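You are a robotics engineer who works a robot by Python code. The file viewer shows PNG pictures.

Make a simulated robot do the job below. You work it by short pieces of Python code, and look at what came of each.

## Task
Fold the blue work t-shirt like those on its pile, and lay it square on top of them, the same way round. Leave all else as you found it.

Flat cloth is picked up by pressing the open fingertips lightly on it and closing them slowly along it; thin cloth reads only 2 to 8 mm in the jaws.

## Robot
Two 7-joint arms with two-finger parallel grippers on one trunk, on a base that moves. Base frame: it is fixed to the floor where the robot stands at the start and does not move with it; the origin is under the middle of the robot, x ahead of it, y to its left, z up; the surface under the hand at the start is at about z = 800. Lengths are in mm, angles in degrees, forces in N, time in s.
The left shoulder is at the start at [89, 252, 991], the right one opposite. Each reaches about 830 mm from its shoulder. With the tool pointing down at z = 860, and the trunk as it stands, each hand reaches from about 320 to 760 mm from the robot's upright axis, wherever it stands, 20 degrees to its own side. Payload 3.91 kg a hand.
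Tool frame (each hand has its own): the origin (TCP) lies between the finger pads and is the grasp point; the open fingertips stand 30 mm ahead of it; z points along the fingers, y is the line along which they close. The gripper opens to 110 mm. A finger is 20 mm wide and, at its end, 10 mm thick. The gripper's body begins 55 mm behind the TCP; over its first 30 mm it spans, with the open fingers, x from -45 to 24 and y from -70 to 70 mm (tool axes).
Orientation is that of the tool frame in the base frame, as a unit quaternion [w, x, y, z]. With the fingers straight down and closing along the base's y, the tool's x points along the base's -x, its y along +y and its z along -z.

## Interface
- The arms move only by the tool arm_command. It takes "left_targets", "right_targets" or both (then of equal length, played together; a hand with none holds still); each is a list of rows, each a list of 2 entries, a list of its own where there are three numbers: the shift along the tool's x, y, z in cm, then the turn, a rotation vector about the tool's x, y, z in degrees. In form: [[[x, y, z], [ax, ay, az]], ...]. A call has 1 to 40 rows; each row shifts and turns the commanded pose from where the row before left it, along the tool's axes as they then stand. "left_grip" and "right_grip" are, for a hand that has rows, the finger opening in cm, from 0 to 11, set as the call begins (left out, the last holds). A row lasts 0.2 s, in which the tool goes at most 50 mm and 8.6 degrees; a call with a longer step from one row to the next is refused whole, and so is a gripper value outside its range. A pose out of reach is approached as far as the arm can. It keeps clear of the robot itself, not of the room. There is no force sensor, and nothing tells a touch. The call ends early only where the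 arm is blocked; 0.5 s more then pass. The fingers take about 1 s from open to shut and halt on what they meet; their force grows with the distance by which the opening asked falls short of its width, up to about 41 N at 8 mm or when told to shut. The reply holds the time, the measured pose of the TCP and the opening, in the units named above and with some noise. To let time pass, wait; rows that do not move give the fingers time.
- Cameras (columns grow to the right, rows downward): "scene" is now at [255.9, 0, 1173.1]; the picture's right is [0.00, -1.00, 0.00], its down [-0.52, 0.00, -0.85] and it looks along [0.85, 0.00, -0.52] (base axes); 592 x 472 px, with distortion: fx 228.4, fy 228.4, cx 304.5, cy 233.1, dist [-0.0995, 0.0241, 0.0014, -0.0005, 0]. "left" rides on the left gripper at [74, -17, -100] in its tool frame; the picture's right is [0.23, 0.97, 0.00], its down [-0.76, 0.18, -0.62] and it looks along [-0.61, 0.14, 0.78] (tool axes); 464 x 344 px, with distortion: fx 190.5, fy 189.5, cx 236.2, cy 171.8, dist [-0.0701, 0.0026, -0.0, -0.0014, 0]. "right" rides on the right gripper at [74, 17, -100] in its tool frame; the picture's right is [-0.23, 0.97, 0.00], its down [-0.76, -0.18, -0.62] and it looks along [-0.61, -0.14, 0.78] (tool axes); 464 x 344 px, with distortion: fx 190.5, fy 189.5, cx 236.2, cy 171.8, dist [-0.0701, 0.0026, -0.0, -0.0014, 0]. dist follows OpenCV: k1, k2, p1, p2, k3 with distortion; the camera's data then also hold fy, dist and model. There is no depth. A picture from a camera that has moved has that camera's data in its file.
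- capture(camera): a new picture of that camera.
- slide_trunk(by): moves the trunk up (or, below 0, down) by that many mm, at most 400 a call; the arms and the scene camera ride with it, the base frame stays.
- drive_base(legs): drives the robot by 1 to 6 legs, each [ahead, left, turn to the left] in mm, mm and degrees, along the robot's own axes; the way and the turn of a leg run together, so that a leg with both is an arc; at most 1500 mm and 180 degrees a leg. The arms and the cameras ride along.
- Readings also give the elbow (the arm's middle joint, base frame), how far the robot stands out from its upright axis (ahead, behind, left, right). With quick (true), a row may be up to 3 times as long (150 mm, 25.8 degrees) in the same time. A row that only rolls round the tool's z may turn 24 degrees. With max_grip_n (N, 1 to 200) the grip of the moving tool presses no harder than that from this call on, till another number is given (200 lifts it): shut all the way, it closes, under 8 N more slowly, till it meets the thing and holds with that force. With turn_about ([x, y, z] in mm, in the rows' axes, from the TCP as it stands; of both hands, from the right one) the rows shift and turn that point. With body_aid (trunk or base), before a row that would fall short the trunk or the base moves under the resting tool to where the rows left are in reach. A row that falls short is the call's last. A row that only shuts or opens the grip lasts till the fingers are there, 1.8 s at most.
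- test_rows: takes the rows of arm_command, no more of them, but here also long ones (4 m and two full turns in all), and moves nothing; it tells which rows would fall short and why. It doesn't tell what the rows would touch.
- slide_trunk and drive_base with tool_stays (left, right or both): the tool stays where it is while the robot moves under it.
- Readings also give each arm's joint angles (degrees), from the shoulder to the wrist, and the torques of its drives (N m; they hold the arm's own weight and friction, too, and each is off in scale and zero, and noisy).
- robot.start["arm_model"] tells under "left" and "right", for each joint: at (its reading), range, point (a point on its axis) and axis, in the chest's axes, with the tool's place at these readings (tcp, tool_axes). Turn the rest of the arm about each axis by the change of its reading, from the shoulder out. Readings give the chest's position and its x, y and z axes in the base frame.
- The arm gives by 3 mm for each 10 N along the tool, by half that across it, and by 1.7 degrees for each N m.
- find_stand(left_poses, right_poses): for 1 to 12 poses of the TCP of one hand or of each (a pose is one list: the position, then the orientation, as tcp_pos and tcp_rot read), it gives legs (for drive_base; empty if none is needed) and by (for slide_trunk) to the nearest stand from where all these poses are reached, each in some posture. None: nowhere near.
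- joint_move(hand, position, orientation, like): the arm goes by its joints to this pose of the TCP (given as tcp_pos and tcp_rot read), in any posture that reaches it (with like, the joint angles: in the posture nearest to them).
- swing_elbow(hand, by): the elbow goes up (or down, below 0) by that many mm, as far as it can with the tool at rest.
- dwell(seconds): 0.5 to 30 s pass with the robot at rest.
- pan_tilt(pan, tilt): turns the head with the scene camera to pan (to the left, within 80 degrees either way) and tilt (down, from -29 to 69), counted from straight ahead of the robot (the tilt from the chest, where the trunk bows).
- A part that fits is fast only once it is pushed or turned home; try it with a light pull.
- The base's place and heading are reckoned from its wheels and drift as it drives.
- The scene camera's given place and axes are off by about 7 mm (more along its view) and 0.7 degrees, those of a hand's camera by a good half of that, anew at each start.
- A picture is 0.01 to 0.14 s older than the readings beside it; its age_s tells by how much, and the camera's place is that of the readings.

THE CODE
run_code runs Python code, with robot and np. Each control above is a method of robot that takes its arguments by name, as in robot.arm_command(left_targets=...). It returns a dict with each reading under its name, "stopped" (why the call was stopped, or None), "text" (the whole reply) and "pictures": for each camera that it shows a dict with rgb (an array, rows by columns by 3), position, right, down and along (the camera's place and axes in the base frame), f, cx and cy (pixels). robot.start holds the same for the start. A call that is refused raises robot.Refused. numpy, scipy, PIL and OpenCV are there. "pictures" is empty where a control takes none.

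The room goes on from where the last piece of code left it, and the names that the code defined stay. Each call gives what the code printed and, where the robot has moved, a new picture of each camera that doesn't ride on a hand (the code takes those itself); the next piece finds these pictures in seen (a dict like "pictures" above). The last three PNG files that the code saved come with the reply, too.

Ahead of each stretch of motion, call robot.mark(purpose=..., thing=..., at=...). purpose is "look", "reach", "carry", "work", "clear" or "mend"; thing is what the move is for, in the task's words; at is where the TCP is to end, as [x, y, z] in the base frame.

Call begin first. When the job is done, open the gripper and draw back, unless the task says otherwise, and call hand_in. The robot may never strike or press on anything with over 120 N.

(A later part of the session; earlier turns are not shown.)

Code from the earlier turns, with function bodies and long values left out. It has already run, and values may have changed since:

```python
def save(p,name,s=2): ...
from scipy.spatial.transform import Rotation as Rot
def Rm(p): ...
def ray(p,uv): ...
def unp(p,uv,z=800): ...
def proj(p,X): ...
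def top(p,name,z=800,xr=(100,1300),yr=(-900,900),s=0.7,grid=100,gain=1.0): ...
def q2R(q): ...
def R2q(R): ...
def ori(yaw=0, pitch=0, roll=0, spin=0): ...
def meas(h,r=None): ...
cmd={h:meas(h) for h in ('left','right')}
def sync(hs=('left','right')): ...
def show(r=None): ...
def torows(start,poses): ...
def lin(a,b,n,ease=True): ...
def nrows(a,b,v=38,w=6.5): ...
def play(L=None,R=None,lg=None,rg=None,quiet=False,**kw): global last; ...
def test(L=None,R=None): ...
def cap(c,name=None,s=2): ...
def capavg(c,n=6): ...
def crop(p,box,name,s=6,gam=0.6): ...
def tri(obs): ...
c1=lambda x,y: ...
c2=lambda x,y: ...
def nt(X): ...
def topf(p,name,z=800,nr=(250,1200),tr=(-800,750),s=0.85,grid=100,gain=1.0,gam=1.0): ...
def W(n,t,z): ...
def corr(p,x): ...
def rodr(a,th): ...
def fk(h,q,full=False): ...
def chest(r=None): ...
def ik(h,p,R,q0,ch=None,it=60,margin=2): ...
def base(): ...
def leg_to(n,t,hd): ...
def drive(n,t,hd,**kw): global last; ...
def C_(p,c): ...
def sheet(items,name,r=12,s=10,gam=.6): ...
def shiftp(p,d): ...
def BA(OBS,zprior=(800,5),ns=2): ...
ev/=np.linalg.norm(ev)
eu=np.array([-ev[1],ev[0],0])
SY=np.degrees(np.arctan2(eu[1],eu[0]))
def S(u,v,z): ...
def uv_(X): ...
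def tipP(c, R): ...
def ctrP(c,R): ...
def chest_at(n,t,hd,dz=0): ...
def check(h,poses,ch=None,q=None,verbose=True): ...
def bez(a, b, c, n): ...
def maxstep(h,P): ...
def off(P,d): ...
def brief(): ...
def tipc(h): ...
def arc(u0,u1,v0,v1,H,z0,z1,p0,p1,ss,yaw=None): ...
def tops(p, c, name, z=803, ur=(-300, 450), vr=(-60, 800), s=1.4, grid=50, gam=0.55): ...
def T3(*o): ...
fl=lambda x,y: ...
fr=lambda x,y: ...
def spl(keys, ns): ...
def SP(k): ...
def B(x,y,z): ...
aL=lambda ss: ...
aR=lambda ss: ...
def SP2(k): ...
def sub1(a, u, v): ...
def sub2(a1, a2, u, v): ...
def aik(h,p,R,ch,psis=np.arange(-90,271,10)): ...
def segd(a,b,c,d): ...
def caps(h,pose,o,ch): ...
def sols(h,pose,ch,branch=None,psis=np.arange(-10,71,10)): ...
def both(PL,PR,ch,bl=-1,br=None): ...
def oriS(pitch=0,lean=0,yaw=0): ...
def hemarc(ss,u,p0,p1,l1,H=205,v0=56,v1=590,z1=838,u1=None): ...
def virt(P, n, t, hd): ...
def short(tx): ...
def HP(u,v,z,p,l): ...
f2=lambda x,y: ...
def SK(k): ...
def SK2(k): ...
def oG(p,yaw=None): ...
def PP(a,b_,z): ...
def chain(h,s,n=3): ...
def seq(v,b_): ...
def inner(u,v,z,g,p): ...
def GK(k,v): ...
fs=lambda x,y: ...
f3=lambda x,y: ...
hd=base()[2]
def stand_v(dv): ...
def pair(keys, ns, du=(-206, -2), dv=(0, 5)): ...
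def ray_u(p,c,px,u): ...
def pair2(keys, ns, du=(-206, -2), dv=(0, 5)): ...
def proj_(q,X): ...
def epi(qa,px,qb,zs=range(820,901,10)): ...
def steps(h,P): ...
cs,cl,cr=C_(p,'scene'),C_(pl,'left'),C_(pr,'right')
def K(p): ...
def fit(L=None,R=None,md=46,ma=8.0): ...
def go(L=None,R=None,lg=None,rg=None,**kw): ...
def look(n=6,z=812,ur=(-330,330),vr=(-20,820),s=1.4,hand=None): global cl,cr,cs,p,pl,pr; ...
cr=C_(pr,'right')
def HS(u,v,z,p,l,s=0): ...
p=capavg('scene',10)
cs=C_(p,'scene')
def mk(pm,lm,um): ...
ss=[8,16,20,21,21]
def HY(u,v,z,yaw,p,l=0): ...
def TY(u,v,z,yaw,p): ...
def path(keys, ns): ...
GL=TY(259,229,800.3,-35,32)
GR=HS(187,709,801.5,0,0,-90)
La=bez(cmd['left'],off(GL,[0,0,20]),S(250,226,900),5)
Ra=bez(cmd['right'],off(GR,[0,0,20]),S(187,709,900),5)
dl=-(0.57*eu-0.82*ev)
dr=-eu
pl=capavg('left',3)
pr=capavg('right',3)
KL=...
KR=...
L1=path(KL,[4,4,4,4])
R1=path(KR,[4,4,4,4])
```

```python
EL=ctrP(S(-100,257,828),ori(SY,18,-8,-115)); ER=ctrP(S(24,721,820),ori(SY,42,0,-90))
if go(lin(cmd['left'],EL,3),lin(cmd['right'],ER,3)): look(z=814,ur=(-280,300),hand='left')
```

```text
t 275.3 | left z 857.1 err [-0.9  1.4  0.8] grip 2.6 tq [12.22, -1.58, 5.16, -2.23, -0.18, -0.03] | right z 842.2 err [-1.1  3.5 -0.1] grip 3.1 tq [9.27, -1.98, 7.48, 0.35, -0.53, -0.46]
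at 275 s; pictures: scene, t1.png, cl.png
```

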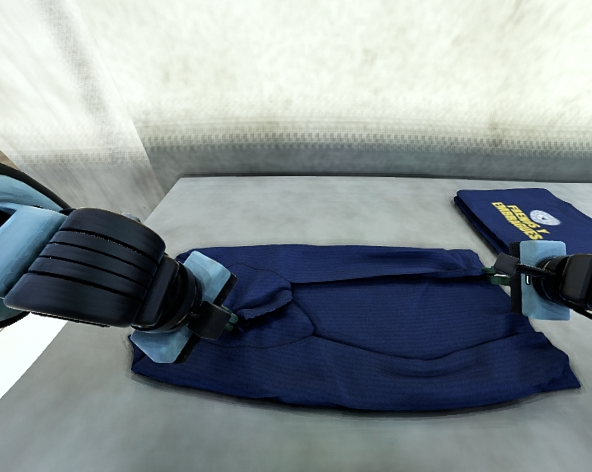

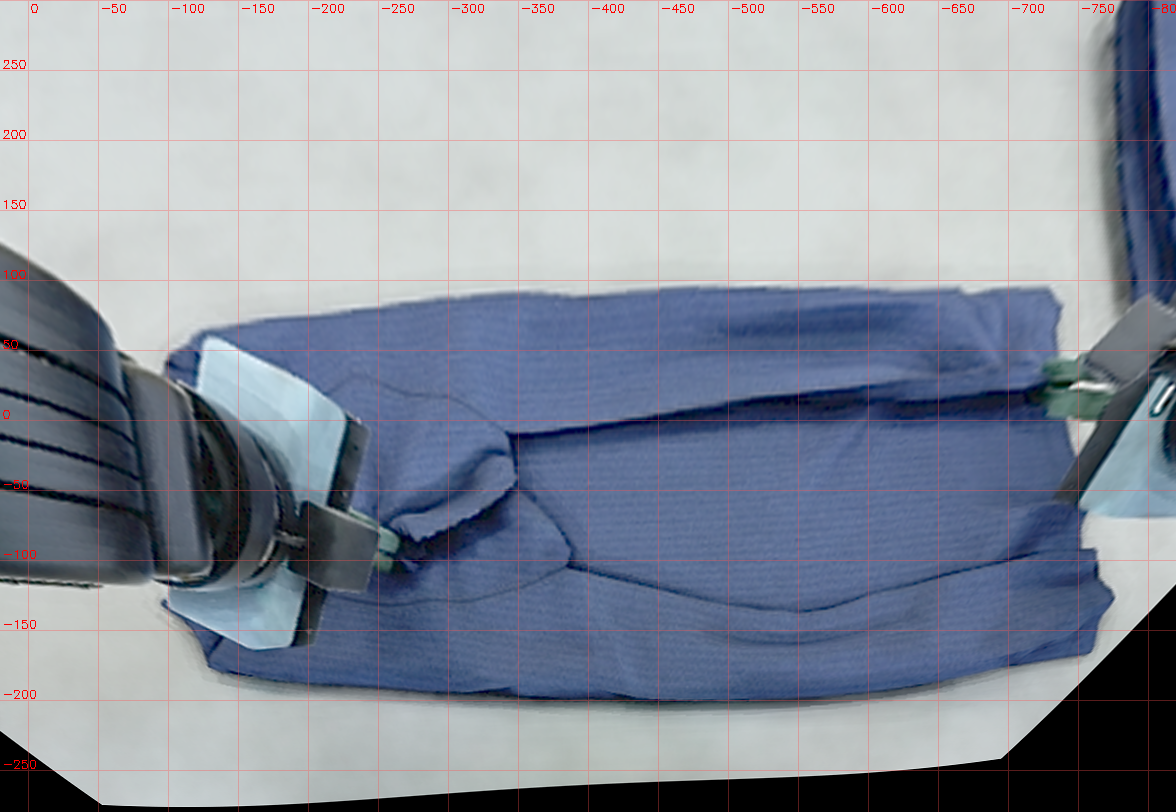

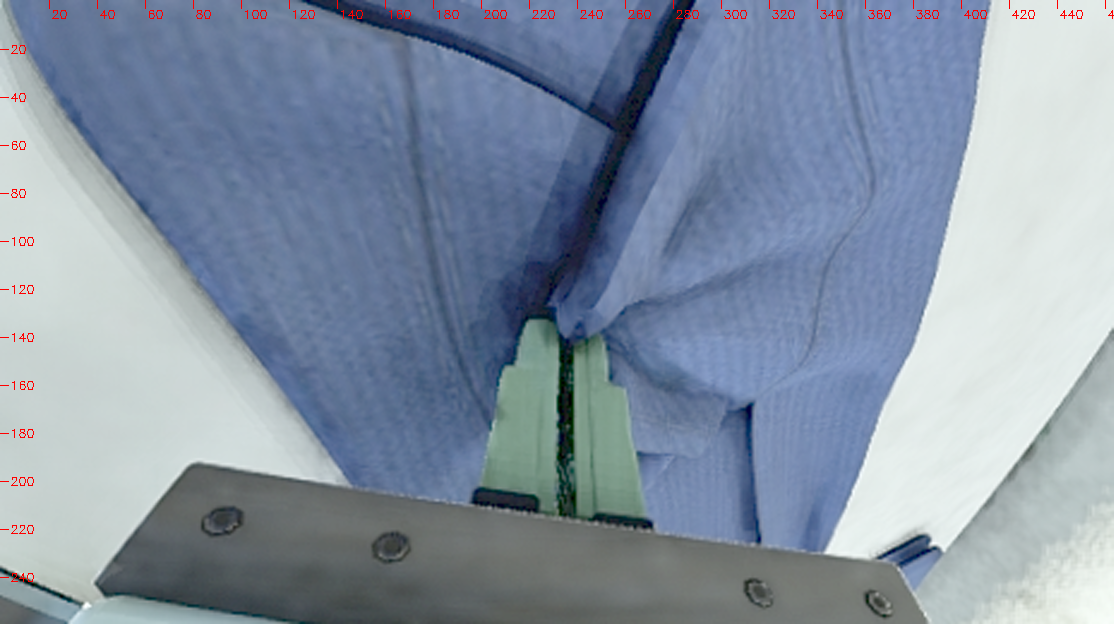

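```python
robot.mark(purpose='clear',thing='far side of the blue work t-shirt',at=list(map(float,S(-40,120,980))))
zl=EL[1].apply([0,0,1]); zr=ER[1].apply([0,0,1])
E2=off(EL,-eu*8-ev*4); UL=off(EL,-eu*30-ev*14+[0,0,35]); AL=HS(-30,110,975,12,-12,-95)
F2=off(ER,-eu*10); UR=off(ER,-eu*36+[0,0,32]); AR=HS(20,690,975,18,10,-90)
L=[EL,off(EL,-eu*2),E2]+lin(E2,UL,2,False)+bez(UL,AL,S(-130,200,985),7)
R=[ER,off(ER,-eu*2),F2]+lin(F2,UR,2,False)+bez(UR,AR,S(-20,720,980),7)
if go(L,R,3.2,3.2): look(8,z=812,ur=(-280,300),hand='both')
```

```text
NOT MOVED: left hand would fall short: row 5 (row 5: joint 4 at its end (1 is at the shoulder); short by 22.0 mm and 0.0 degrees; another posture of the arm reaches the last pose; with body_aid the robot looks for a place from which the rows are in reach)
right hand would fall short: row 5 (row 5: joint 4 at its end (1 is at the shoulder); short by 20.0 mm and 0.0 degrees; another posture of the arm reaches the last pose; with body_aid the robot looks for a place from which the rows are in reach)
at 275 s; pictures: scene
```

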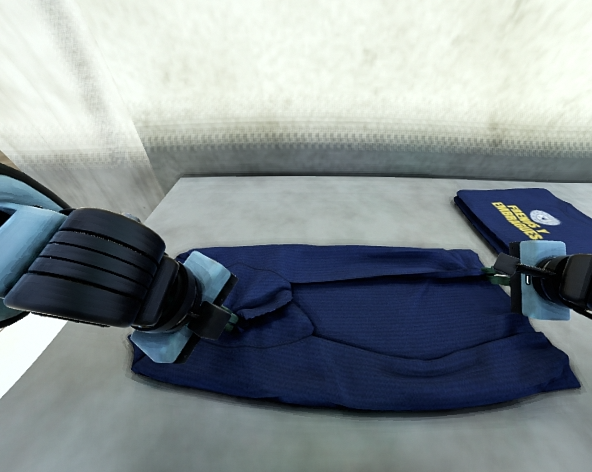

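```python
E2=HS(-108,253,829,13,-8,-115); UL=HS(-128,243,862,0,-10,-112)
F2=HS(14,721,822,36,0,-90); UR=HS(-10,721,854,22,0,-90)
L=[EL,off(EL,-eu*2),E2]+lin(E2,UL,2,False)+bez(UL,AL,S(-115,200,985),7)
R=[ER,off(ER,-eu*2),F2]+lin(F2,UR,2,False)+bez(UR,AR,S(-10,720,980),7)
if go(L,R,3.2,3.2): look(8,z=812,ur=(-280,300),hand='both')
```

```text
t 278.7 | left z 1004.1 err [-0.7  0.2  0.4] grip 31.7 tq [12.44, -5.66, 5.42, -2.45, -0.12, 0.14] | right z 1003.4 err [ 0.1 -0.8  0.3] grip 32.2 tq [12.47, -3.9, 7.45, -1.06, -0.15, -0.58]
at 279 s; pictures: scene, t1.png, cl.png, cr.png
```

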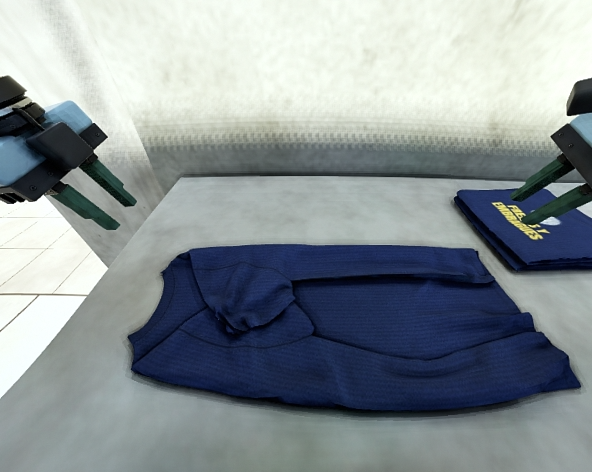

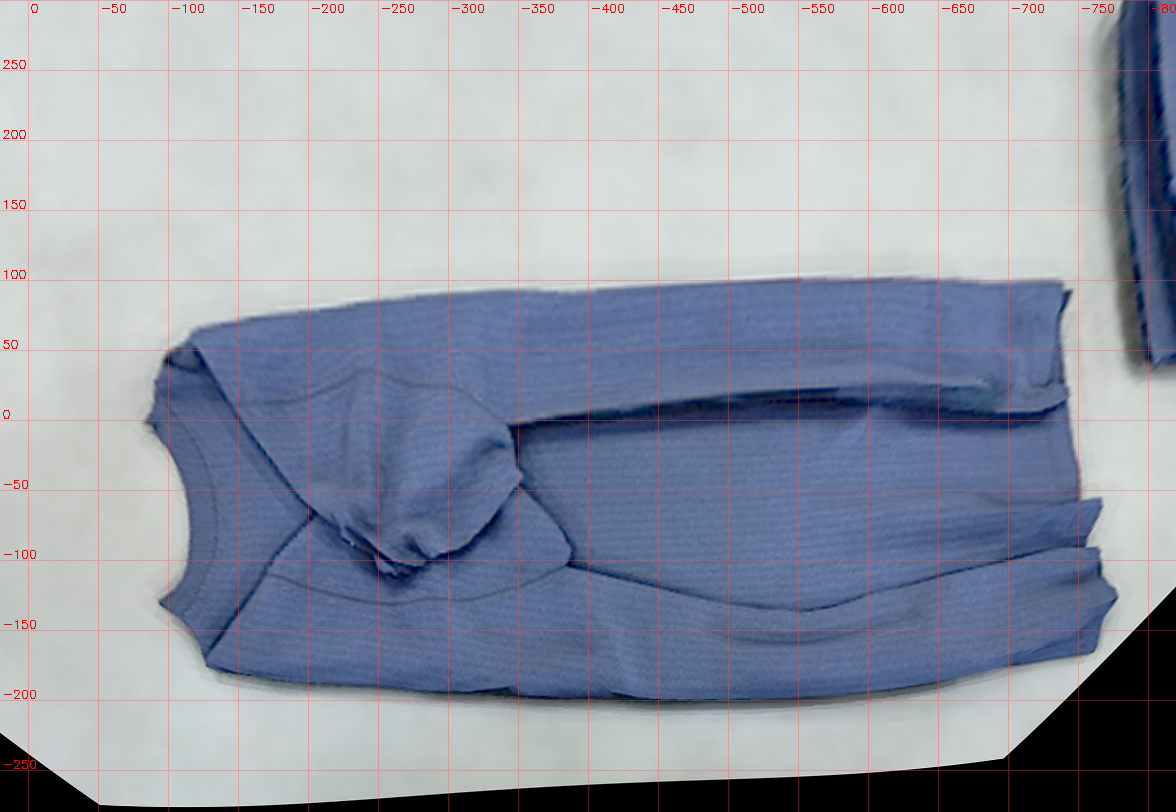

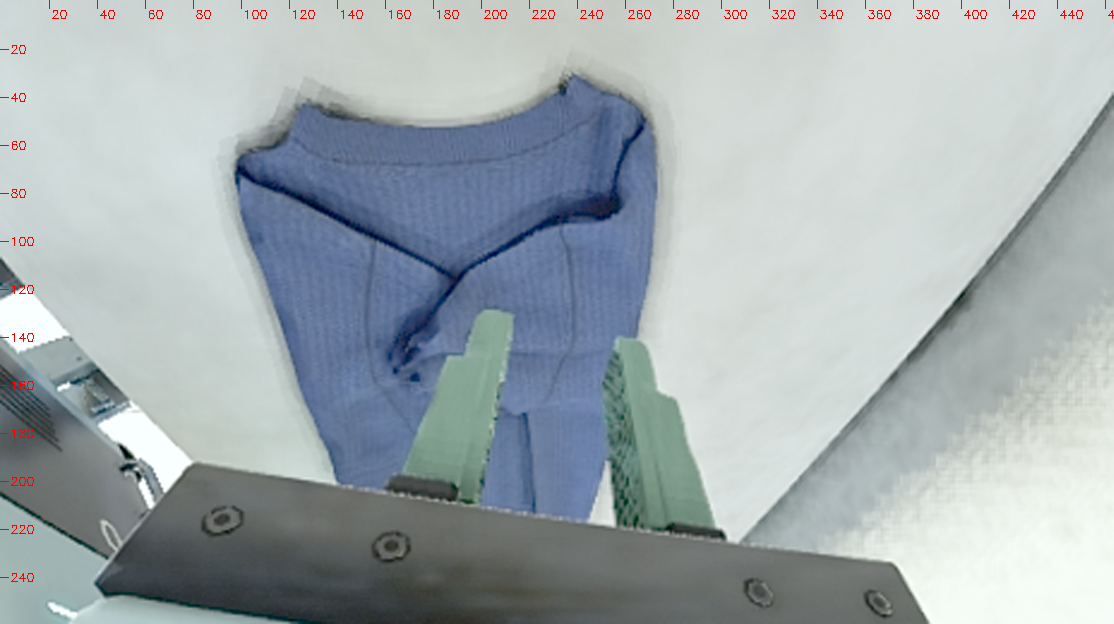

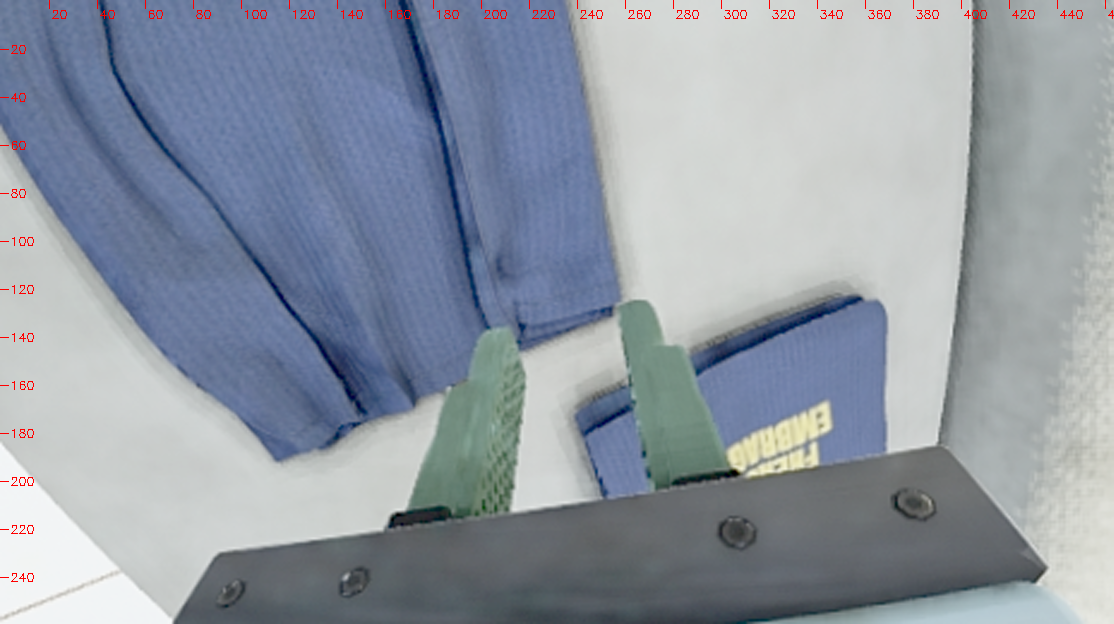

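```python
_=tops(pl,'left','t2.png',812,(-280,200),(0,560),2,gam=.45)
_=tops(pr,'right','t3.png',812,(-280,360),(380,1000),1.6,gam=.45)
print('near sh',T3((cs,(131,370)),(cl,(97,67))),'far sh',T3((cs,(175,257)),(cl,(268,48))))
print('near tip',T3((cs,(128,336)),(cl,(125,42))),'far tip',T3((cs,(161,272)),(cl,(239,30))))
print('near hem',T3((cs,(581,386)),(cr,(115,191))),'far hem',T3((cs,(478,251)),(cr,(257,127))))
print('hem pleat',T3((cs,(529,313)),(cr,(171,169))),'flap',T3((cs,(543,333)),(cr,(152,172))),T3((cs,(569,356)),(cr,(137,186))),T3((cs,(495,281)),(cr,(217,145))))
```

```text
near sh (array([-180. ,  124.9,  810.3]), [4.2, 4.2]) far sh (array([ 39.5,  91.3, 808.6]), [2.2, 2.2])
near tip (array([-135.7,   93.9,  815.4]), [5.2, 5.2]) far tip (array([ -0. ,  76. , 803.6]), [4.5, 4.5])
near hem (array([-163.9,  765.2,  808.6]), [0.5, 0.5]) far hem (array([ 82.8, 731.5, 824.2]), [4.2, 4.2])
hem pleat (array([-64. , 752.9, 823.7]), [0.2, 0.2]) flap (array([-95.6, 751.7, 821.1]), [3.6, 3.6]) (array([-127.7,  767.7,  818.2]), [4.0, 4.0]) (array([ 16.3, 745.3, 805.9]), [1.9, 1.9])
at 279 s; pictures: t2.png, t3.png
```

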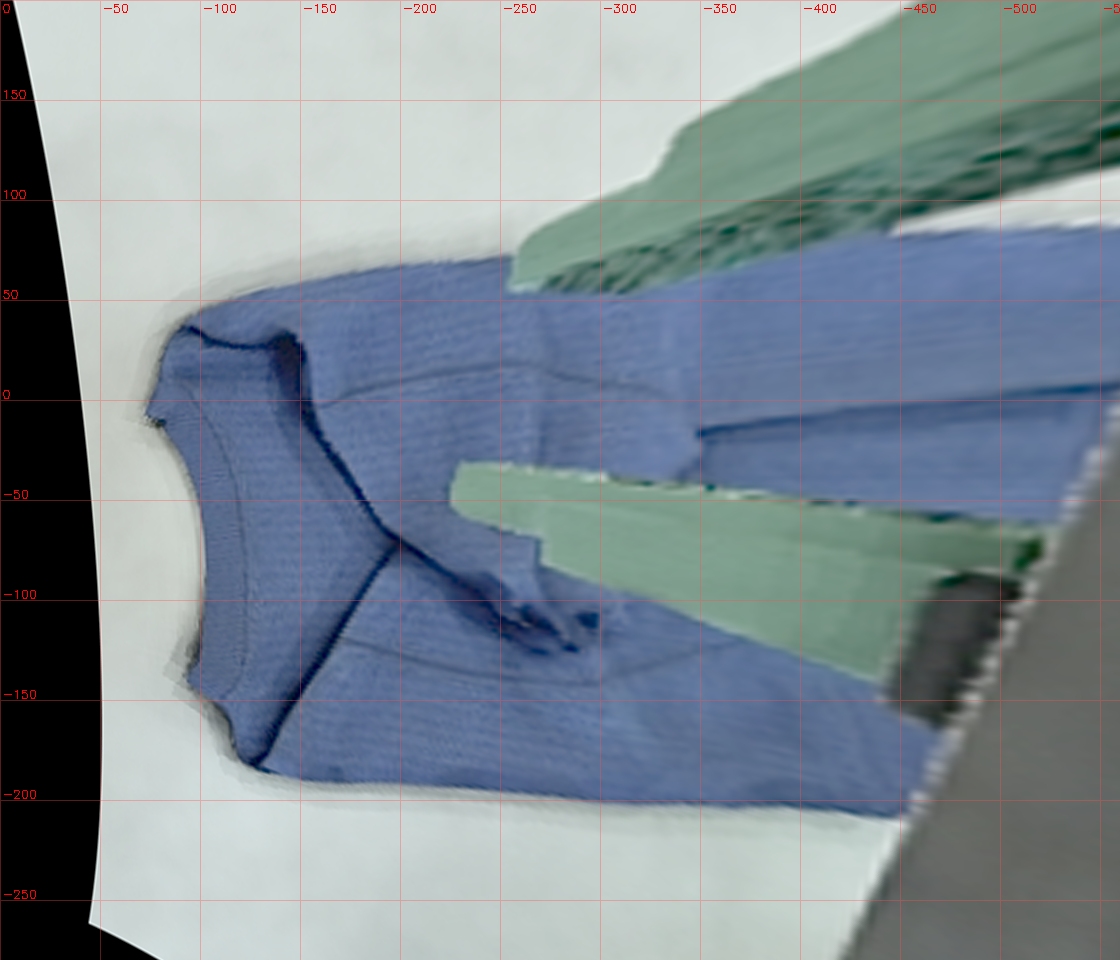

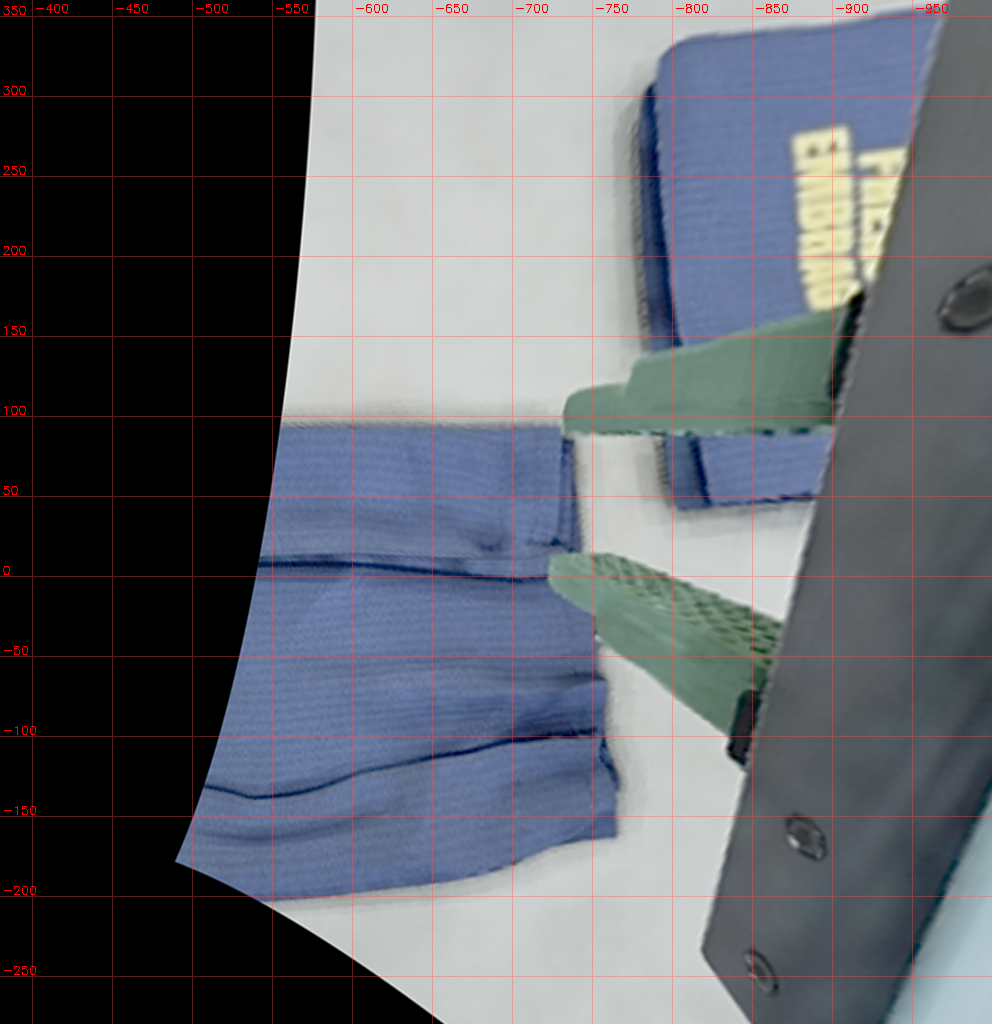

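```python
def stand_uv(n,v):
    # stand with the given n whose axis lies at v
    t=(uv_(W(n,0,0))[0][1]-v)/(uv_(W(n,0,0))[0][1]-uv_(W(n,1000,0))[0][1])*1000
    return (n,float(t),hd)
def pr2(u0,u1,v0,v1,z,p0,p1,l): return HP(u0,v0,z,p0,l),HP(u1,v1,z,p1,l)
for nm,PPs,vs in [('hem',pr2(-135,58,755,728,803,5,12,0),(640,680,720,760)),('pull',pr2(-165,42,775,775,860,5,12,15),(680,720,760)),('mid',pr2(-165,42,700,700,910,8,15,0),(640,680,720)),('end',pr2(-165,42,165,165,835,5,12,-25),(20,60,100,140)),('regrip',pr2(-165,42,140,140,805,5,12,-10),(20,60,100,140))]:
    for v in vs:
        st=stand_uv(60,v); r=both(*PPs,chest_at(*st)); print(nm,v,np.round(st[1]),r[:2])
```

```text
hem 640 25.0 (np.float64(-3.8), -8)
hem 680 -15.0 (np.float64(-2.1), -4)
hem 720 -55.0 (np.float64(-1.2), -2)
hem 760 -95.0 (np.float64(-1.3), -3)
pull 680 -15.0 (np.float64(6.3), 20)
pull 720 -55.0 (np.float64(12.9), 26)
pull 760 -95.0 (np.float64(15.2), 30)
mid 640 25.0 (np.float64(15.6), 31)
mid 680 -15.0 (np.float64(17.0), 34)
mid 720 -55.0 (np.float64(17.5), 35)
end 20 645.0 (np.float64(6.3), 13)
end 60 605.0 (np.float64(7.2), 14)
end 100 565.0 (np.float64(6.8), 14)
end 140 525.0 (np.float64(3.3), 7)
regrip 20 645.0 (np.float64(7.4), 15)
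regrip 60 605.0 (np.float64(8.8), 18)
regrip 100 565.0 (np.float64(9.4), 19)
regrip 140 525.0 (np.float64(8.6), 17)
at 279 s; pictures: none, as the robot has not moved
```

```python
st=stand_uv(60,715); print(st)
robot.mark(purpose='reach',thing='hem of the blue work t-shirt',at=list(map(float,S(-140,755,835))))
drive(*st); sync(); print(tipc('left'),tipc('right'))
look(8,z=812,ur=(-280,400),vr=(300,1200),s=1.3)
crop(p,(200,160,460,320),'c1.png',4.4,.42)
```

```text
(60, -50.350350350350304, np.float64(-16.1))
leg [-141.2, -306.0, 0.0] took 3.5 base nt [[ 59.4 -35.6   0. ]] -15.6
t 282.2 stopped None base [46.6, -51.3, -15.6] chest [114.9, -72.9, 1009.1] out [525.0, 321.0, 599.0, 621.0] trunk [-255.0, 259.0]
  left [ 574.6   76.4 1005. ] err [-1.7 -5.8  1.3] rot err 0.4 grip 31.7 q [149.1, 61.2, -83.7, 112.7, 109.9, -93.1, -44.2] elb [436.3, 386.0, 1072.6] tq [11.8, -4.51, 5.47, -2.8, -0.06, 0.12, 0.01]
  right [ 429.8 -498.9 1003.5] err [ 0.3 -6.3  0.4] rot err 0.5 grip 32.2 q [149.1, 68.8, -83.6, 114.1, -78.1, 92.5, -40.2] elb [114.3, -643.8, 1058.0] tq [12.81, -3.63, 7.79, -1.34, -0.1, -0.5, 0.13]
[-157.1  410.9  976.2] [-99.6 990.2 975.5]
at 282 s; pictures: scene, t1.png, c1.png
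```

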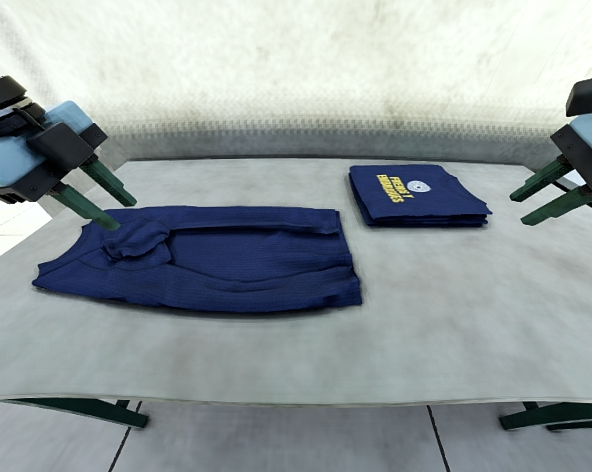

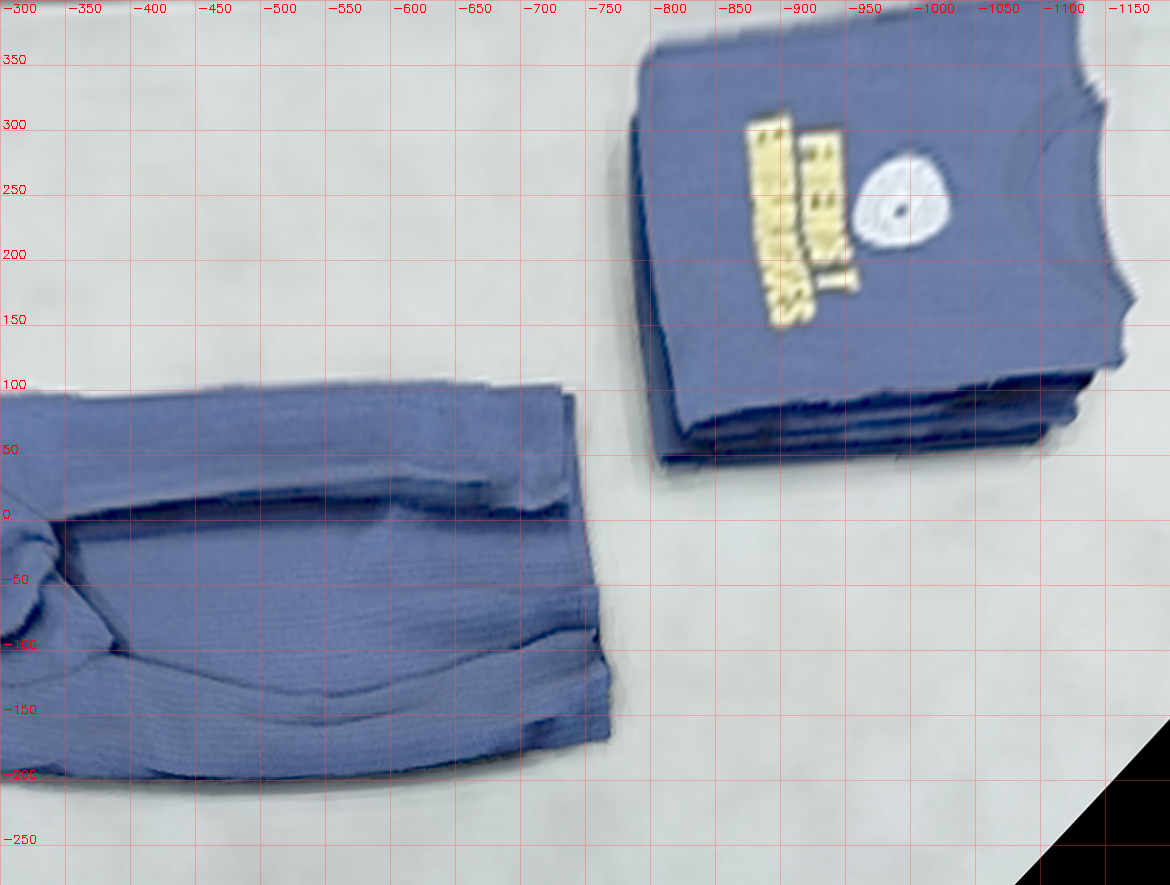

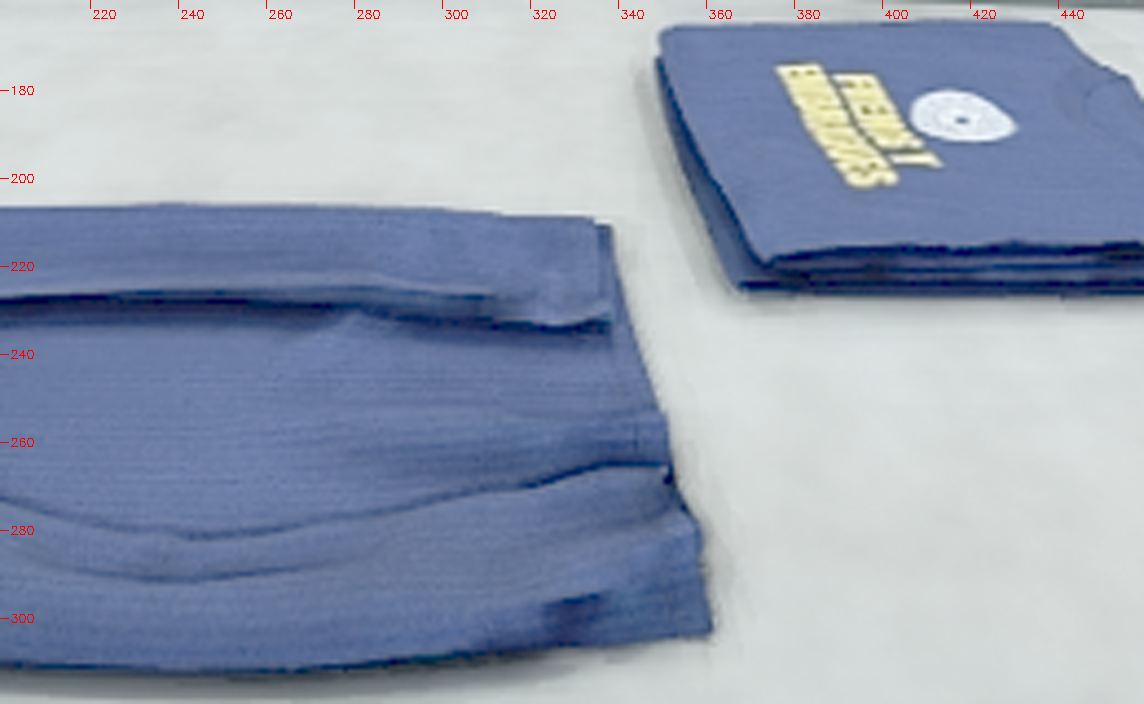

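```python
def TP(u,v,z,p,l): return tipP(S(u,v,z),oriS(p,l))
GL=TP(-150,761,802.3,14,4); GR=TP(52,732,802.3,10,4)
HL=off(GL,[0,0,35]); HR=off(GR,[0,0,35])
La=bez(cmd['left'],HL,S(-160,730,990),14); Ra=bez(cmd['right'],HR,S(90,770,1020),14)
print(steps('left',La),steps('right',Ra))
if go(La,Ra,4.6,4.6):
    print(tipc('left'),tipc('right'))
    pl=capavg('left',3); crop(pl,(100,0,400,230),'c2.png',3,.42); pr=capavg('right',3); crop(pr,(100,0,400,230),'c3.png',3,.42)
```

```text
(np.float64(42.07123699060466), np.float64(9.255176005022385)) (np.float64(37.47429835722472), np.float64(8.637066797012109))
t 286.6 | left z 869.4 err [ 1.2 -0.4  0.6] grip 45.7 tq [15.65, 5.67, 5.73, -2.91, -0.23, -0.14] | right z 868.2 err [-1.5  0.7 -0.3] grip 46.1 tq [22.51, 0.15, 7.38, -0.86, 0.02, -0.38]
[-139.1  761.1  840.4] [ 60.1 732.  838.7]
at 287 s; pictures: scene, c2.png, c3.png
```

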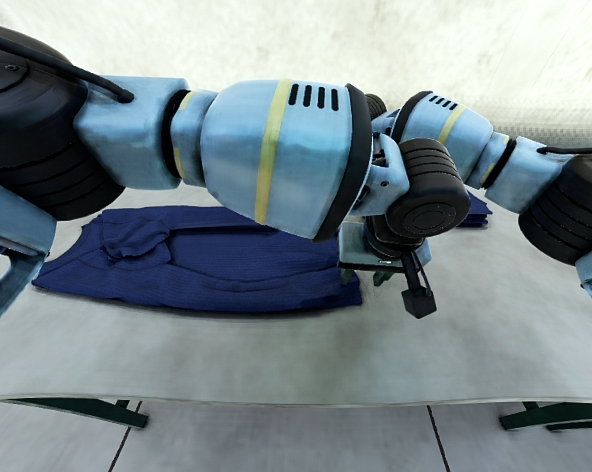

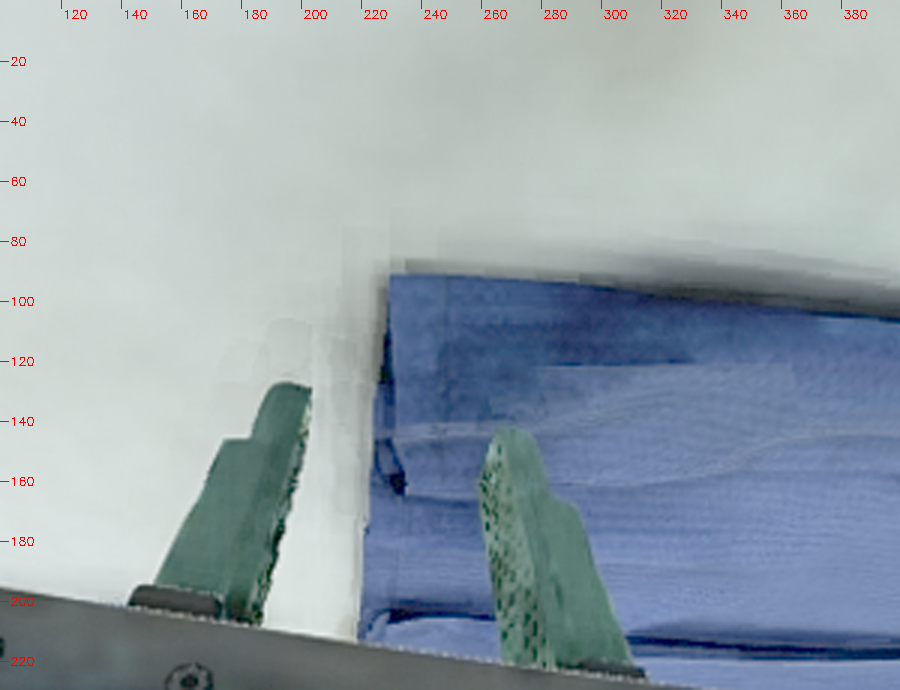

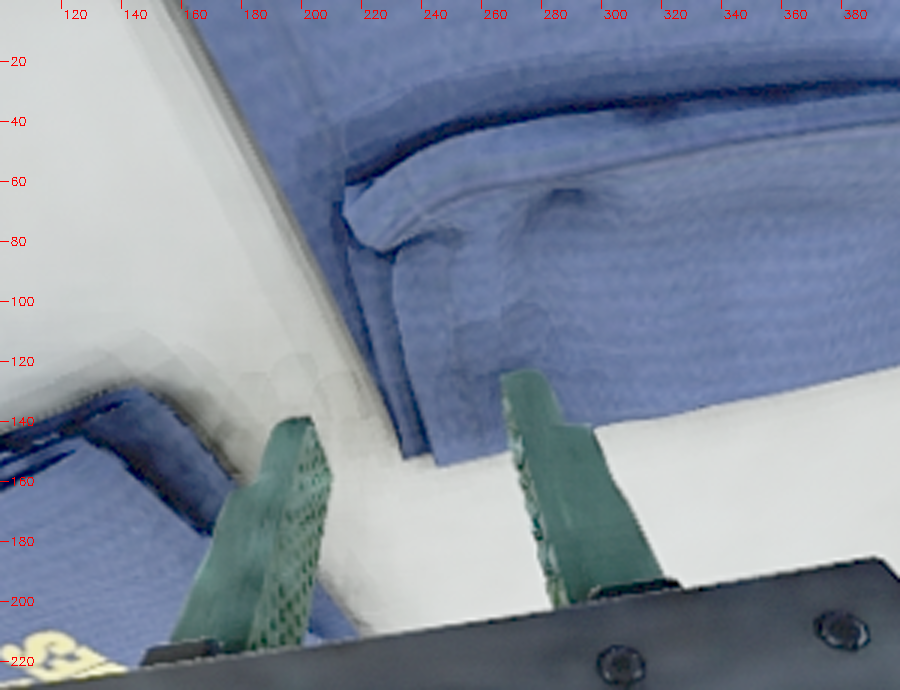

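```python
cl,cr=C_(pl,'left'),C_(pr,'right')
print(uv_(unp(cl,[(229,91),(229,120),(225,142),(221,180)],810)))
print(uv_(unp(cr,[(233,152),(245,154),(219,110),(232,100),(198,70)],806)))
go(lin(HL,GL,3),lin(HR,GR,3)); print(tipc('left'),tipc('right'))
ss2=[8,16,21,22,22]
go([off(GL,-ev*s) for s in ss2],[off(GR,-ev*s) for s in ss2],0,0); print(tipc('left'),tipc('right'))
pl=capavg('left',3); crop(pl,(100,0,400,230),'c2.png',3,.42); pr=capavg('right',3); crop(pr,(100,0,400,230),'c3.png',3,.42)
```

```text
[[-166.1  773.6  810. ]
 [-139.3  768.2  810. ]
 [-112.4  766.8  810. ]
 [ -46.5  759.9  810. ]]
[[ 98.1 741.1 806. ]
 [104.6 729.6 806. ]
 [ 48.4 741.7 806. ]
 [ 42.5 729.  806. ]
 [ 13.3 747.3 806. ]]
t 287.6 | left z 833.1 err [ 1.3 -0.3 -0.7] grip 45.4 tq [15.11, 4.28, 5.05, -3.23, -0.08, -0.18] | right z 832.3 err [-2.8  0.5 -1.2] grip 46.1 tq [21.45, 0.91, 7.09, 0.0, 0.0, -0.31]
[-139.   760.9  804.1] [ 59.  732.6 802.8]
t 288.7 | left z 836.0 err [-0.4  1.9  2.2] grip 3.4 tq [14.61, 3.48, 4.88, -2.88, -0.01, -0.26] | right z 834.7 err [-1.2  0.2  1.2] grip 3.4 tq [20.89, 0.12, 6.46, 0.33, 0.11, -0.3]
[-141.3  737.4  807. ] [ 60.7 710.1 805.2]
at 289 s; pictures: scene, c2.png, c3.png
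```

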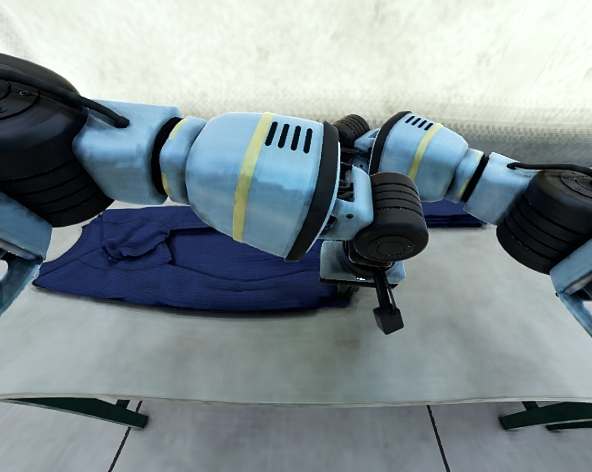

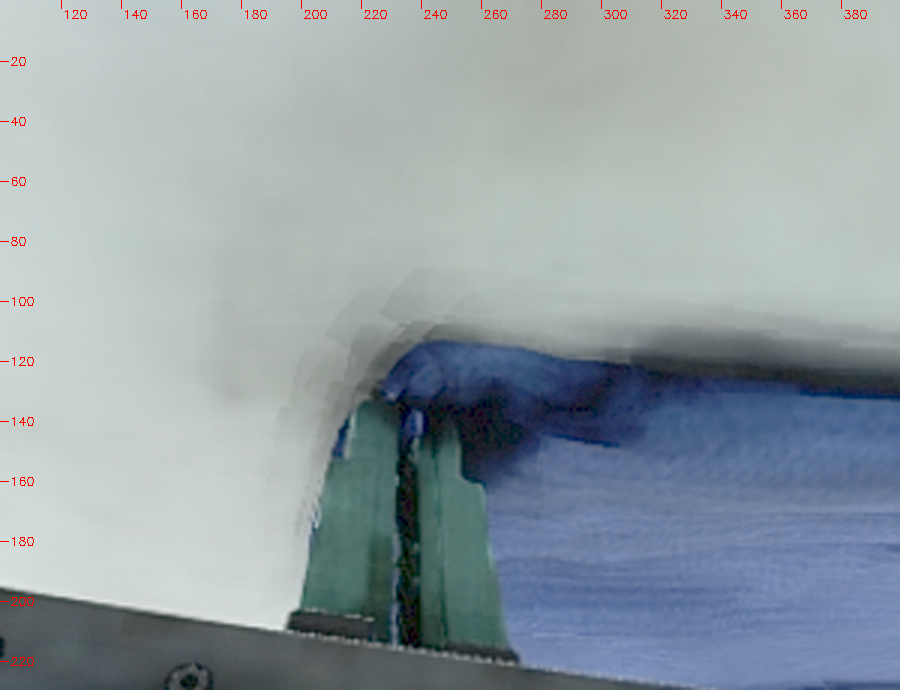

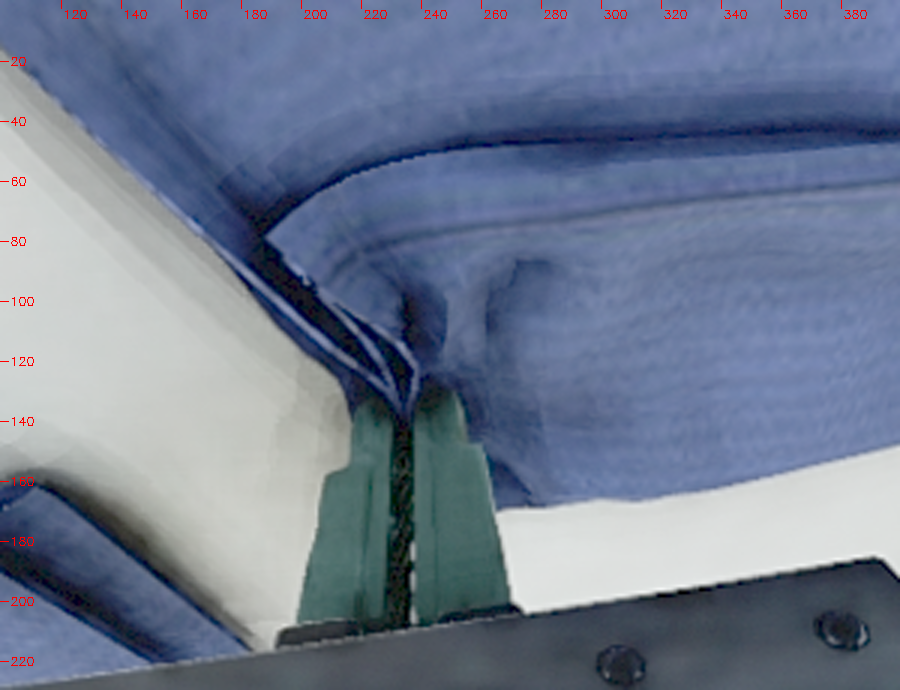

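```python
KL=spl([(-141,738,805,14,4),(-150,742,835,14,9),(-166,754,856,14,14)],[2,4]); KR=spl([(61,710,804,10,4),(57,722,835,10,9),(50,754,856,10,14)],[2,4])
robot.mark(purpose='work',thing='blue work t-shirt, fold the hem to the shoulders',at=list(map(float,S(-165,190,865))))
if go([HP(*k) for k in KL],[HP(*k) for k in KR]):
    look(6,z=812,ur=(-280,250),hand='both')
```

```text
t 290.5 | left z 885.2 err [1.5 0.  1. ] grip 3.4 tq [14.33, 7.3, 5.23, -3.87, -0.18, -0.24] | right z 883.5 err [ 0.2  0.  -1.2] grip 3.3 tq [22.75, -0.02, 8.41, -0.36, -0.02, -0.35]
at 291 s; pictures: scene, t1.png, cl.png, cr.png
```

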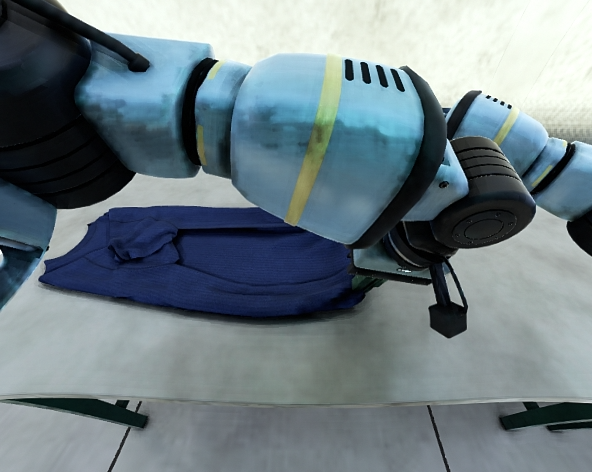

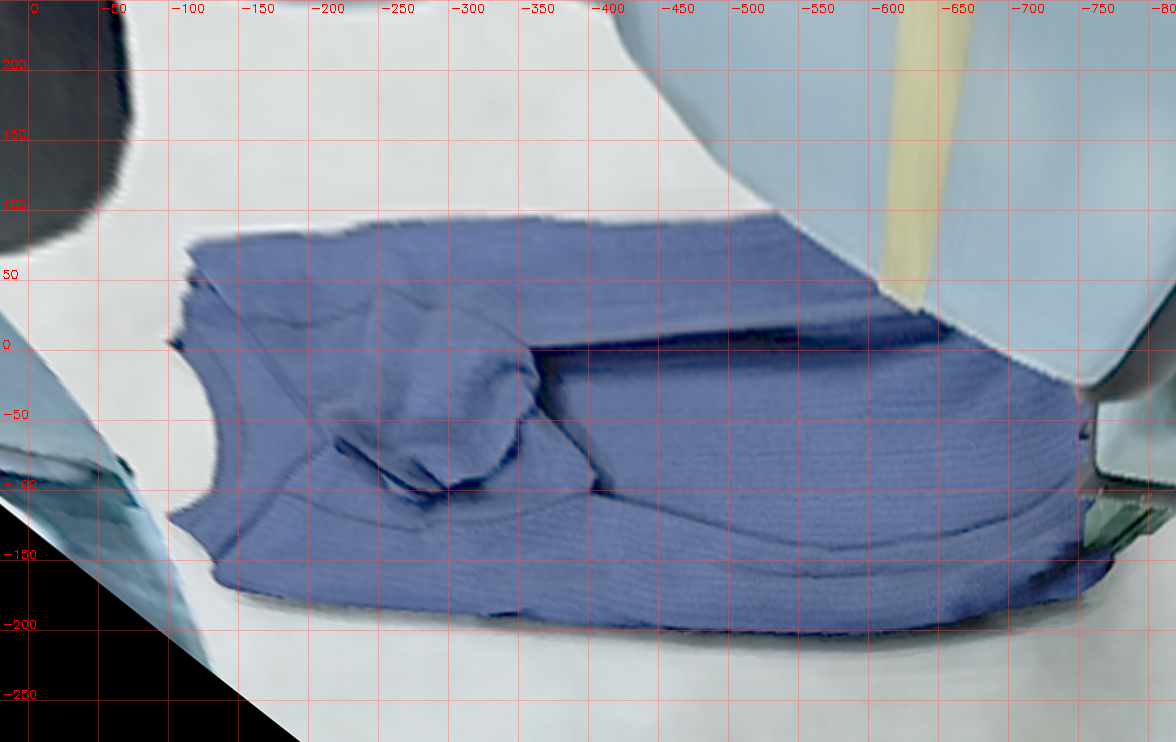

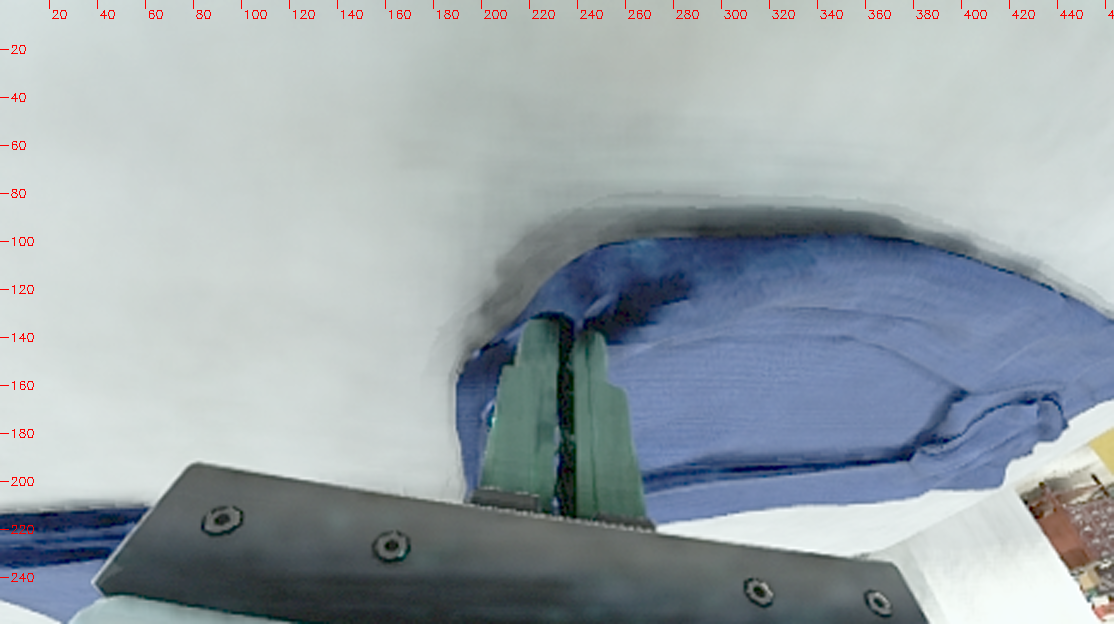

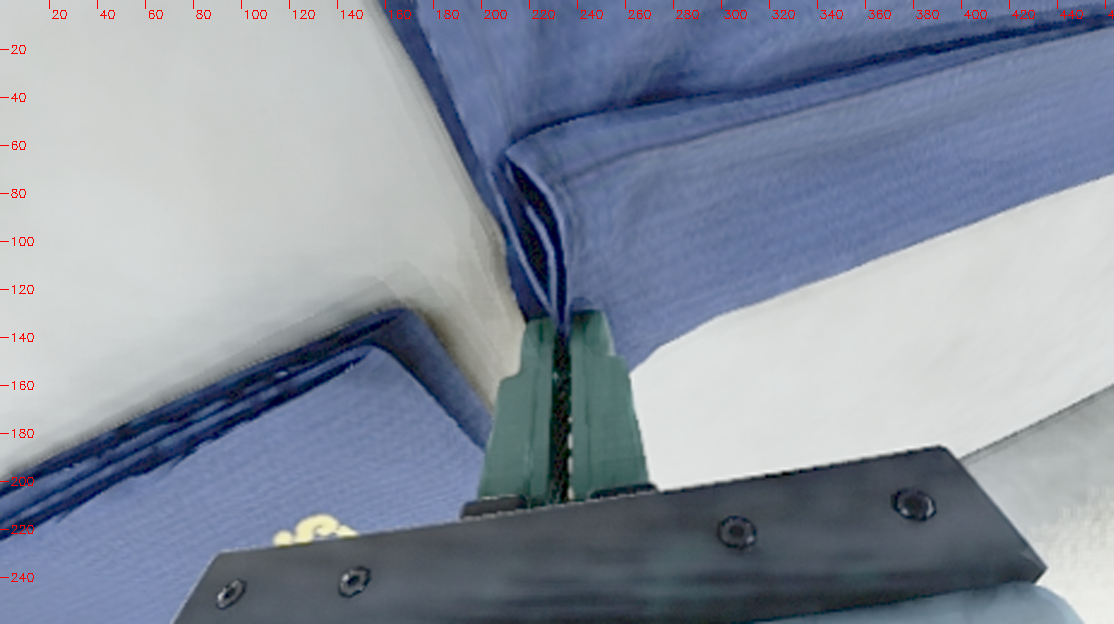

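```python
KL=spl([(-166,754,856,14,14),(-165,762,900,15,6),(-164,762,935,16,0)],[2,2]); KR=spl([(50,754,856,10,14),(50,762,900,12,6),(50,762,935,13,0)],[2,2])
if go([HP(*k) for k in KL],[HP(*k) for k in KR]):
    print(uv_([base()[0],base()[1],0]))
    st=stand_v(-520); print(st)
    drive(*st); sync(); print(tipc('left'),tipc('right'),uv_([base()[0],base()[1],0]))
    look(6,z=812,ur=(-280,250),hand='both')
```

```text
t 292.0 | left z 963.0 err [ 0.4 -1.1 -0.8] grip 3.4 tq [14.22, 4.93, 5.62, -3.97, -0.25, 0.04] | right z 964.8 err [0.6 0.9 0.6] grip 3.3 tq [22.13, 1.41, 7.41, -0.83, -0.28, -0.29]
[[-618.9  700.5    0. ]]
(np.float64(82.7), np.float64(483.7), np.float64(-16.1))
leg [31.9, 519.0, -0.5] took 5.600000000000023 base nt [[ 82.6 485.4   0. ]] -16.3
t 297.6 stopped None base [219.4, 440.8, -16.3] chest [291.0, 417.6, 1009.4] out [689.0, 321.0, 307.0, 384.0] trunk [-256.0, 259.0]
  left [618.4 227.3 964.2] err [ 0.6 -2.4  0.4] rot err 0.3 grip 3.4 q [152.8, 0.1, -90.4, 95.1, 100.8, -87.3, 91.1] elb [651.6, 545.3, 1145.1] tq [14.46, 5.68, 5.84, -3.8, -0.27, -0.02, -0.04]
  right [824.2 155.4 964.2] err [ 3.9 -0.4 -0. ] rot err 0.2 grip 3.3 q [142.4, 16.2, -90.6, 66.4, -87.5, 92.5, -126.2] elb [518.6, 21.1, 1088.5] tq [22.16, 0.6, 7.58, -1.22, -0.1, -0.24, 0.19]
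[-163.6  248.1  935.4] [ 52.8 247.5 934.9] [[-619.1  178.8    0. ]]
at 298 s; pictures: scene, t1.png, cl.png, cr.png
```

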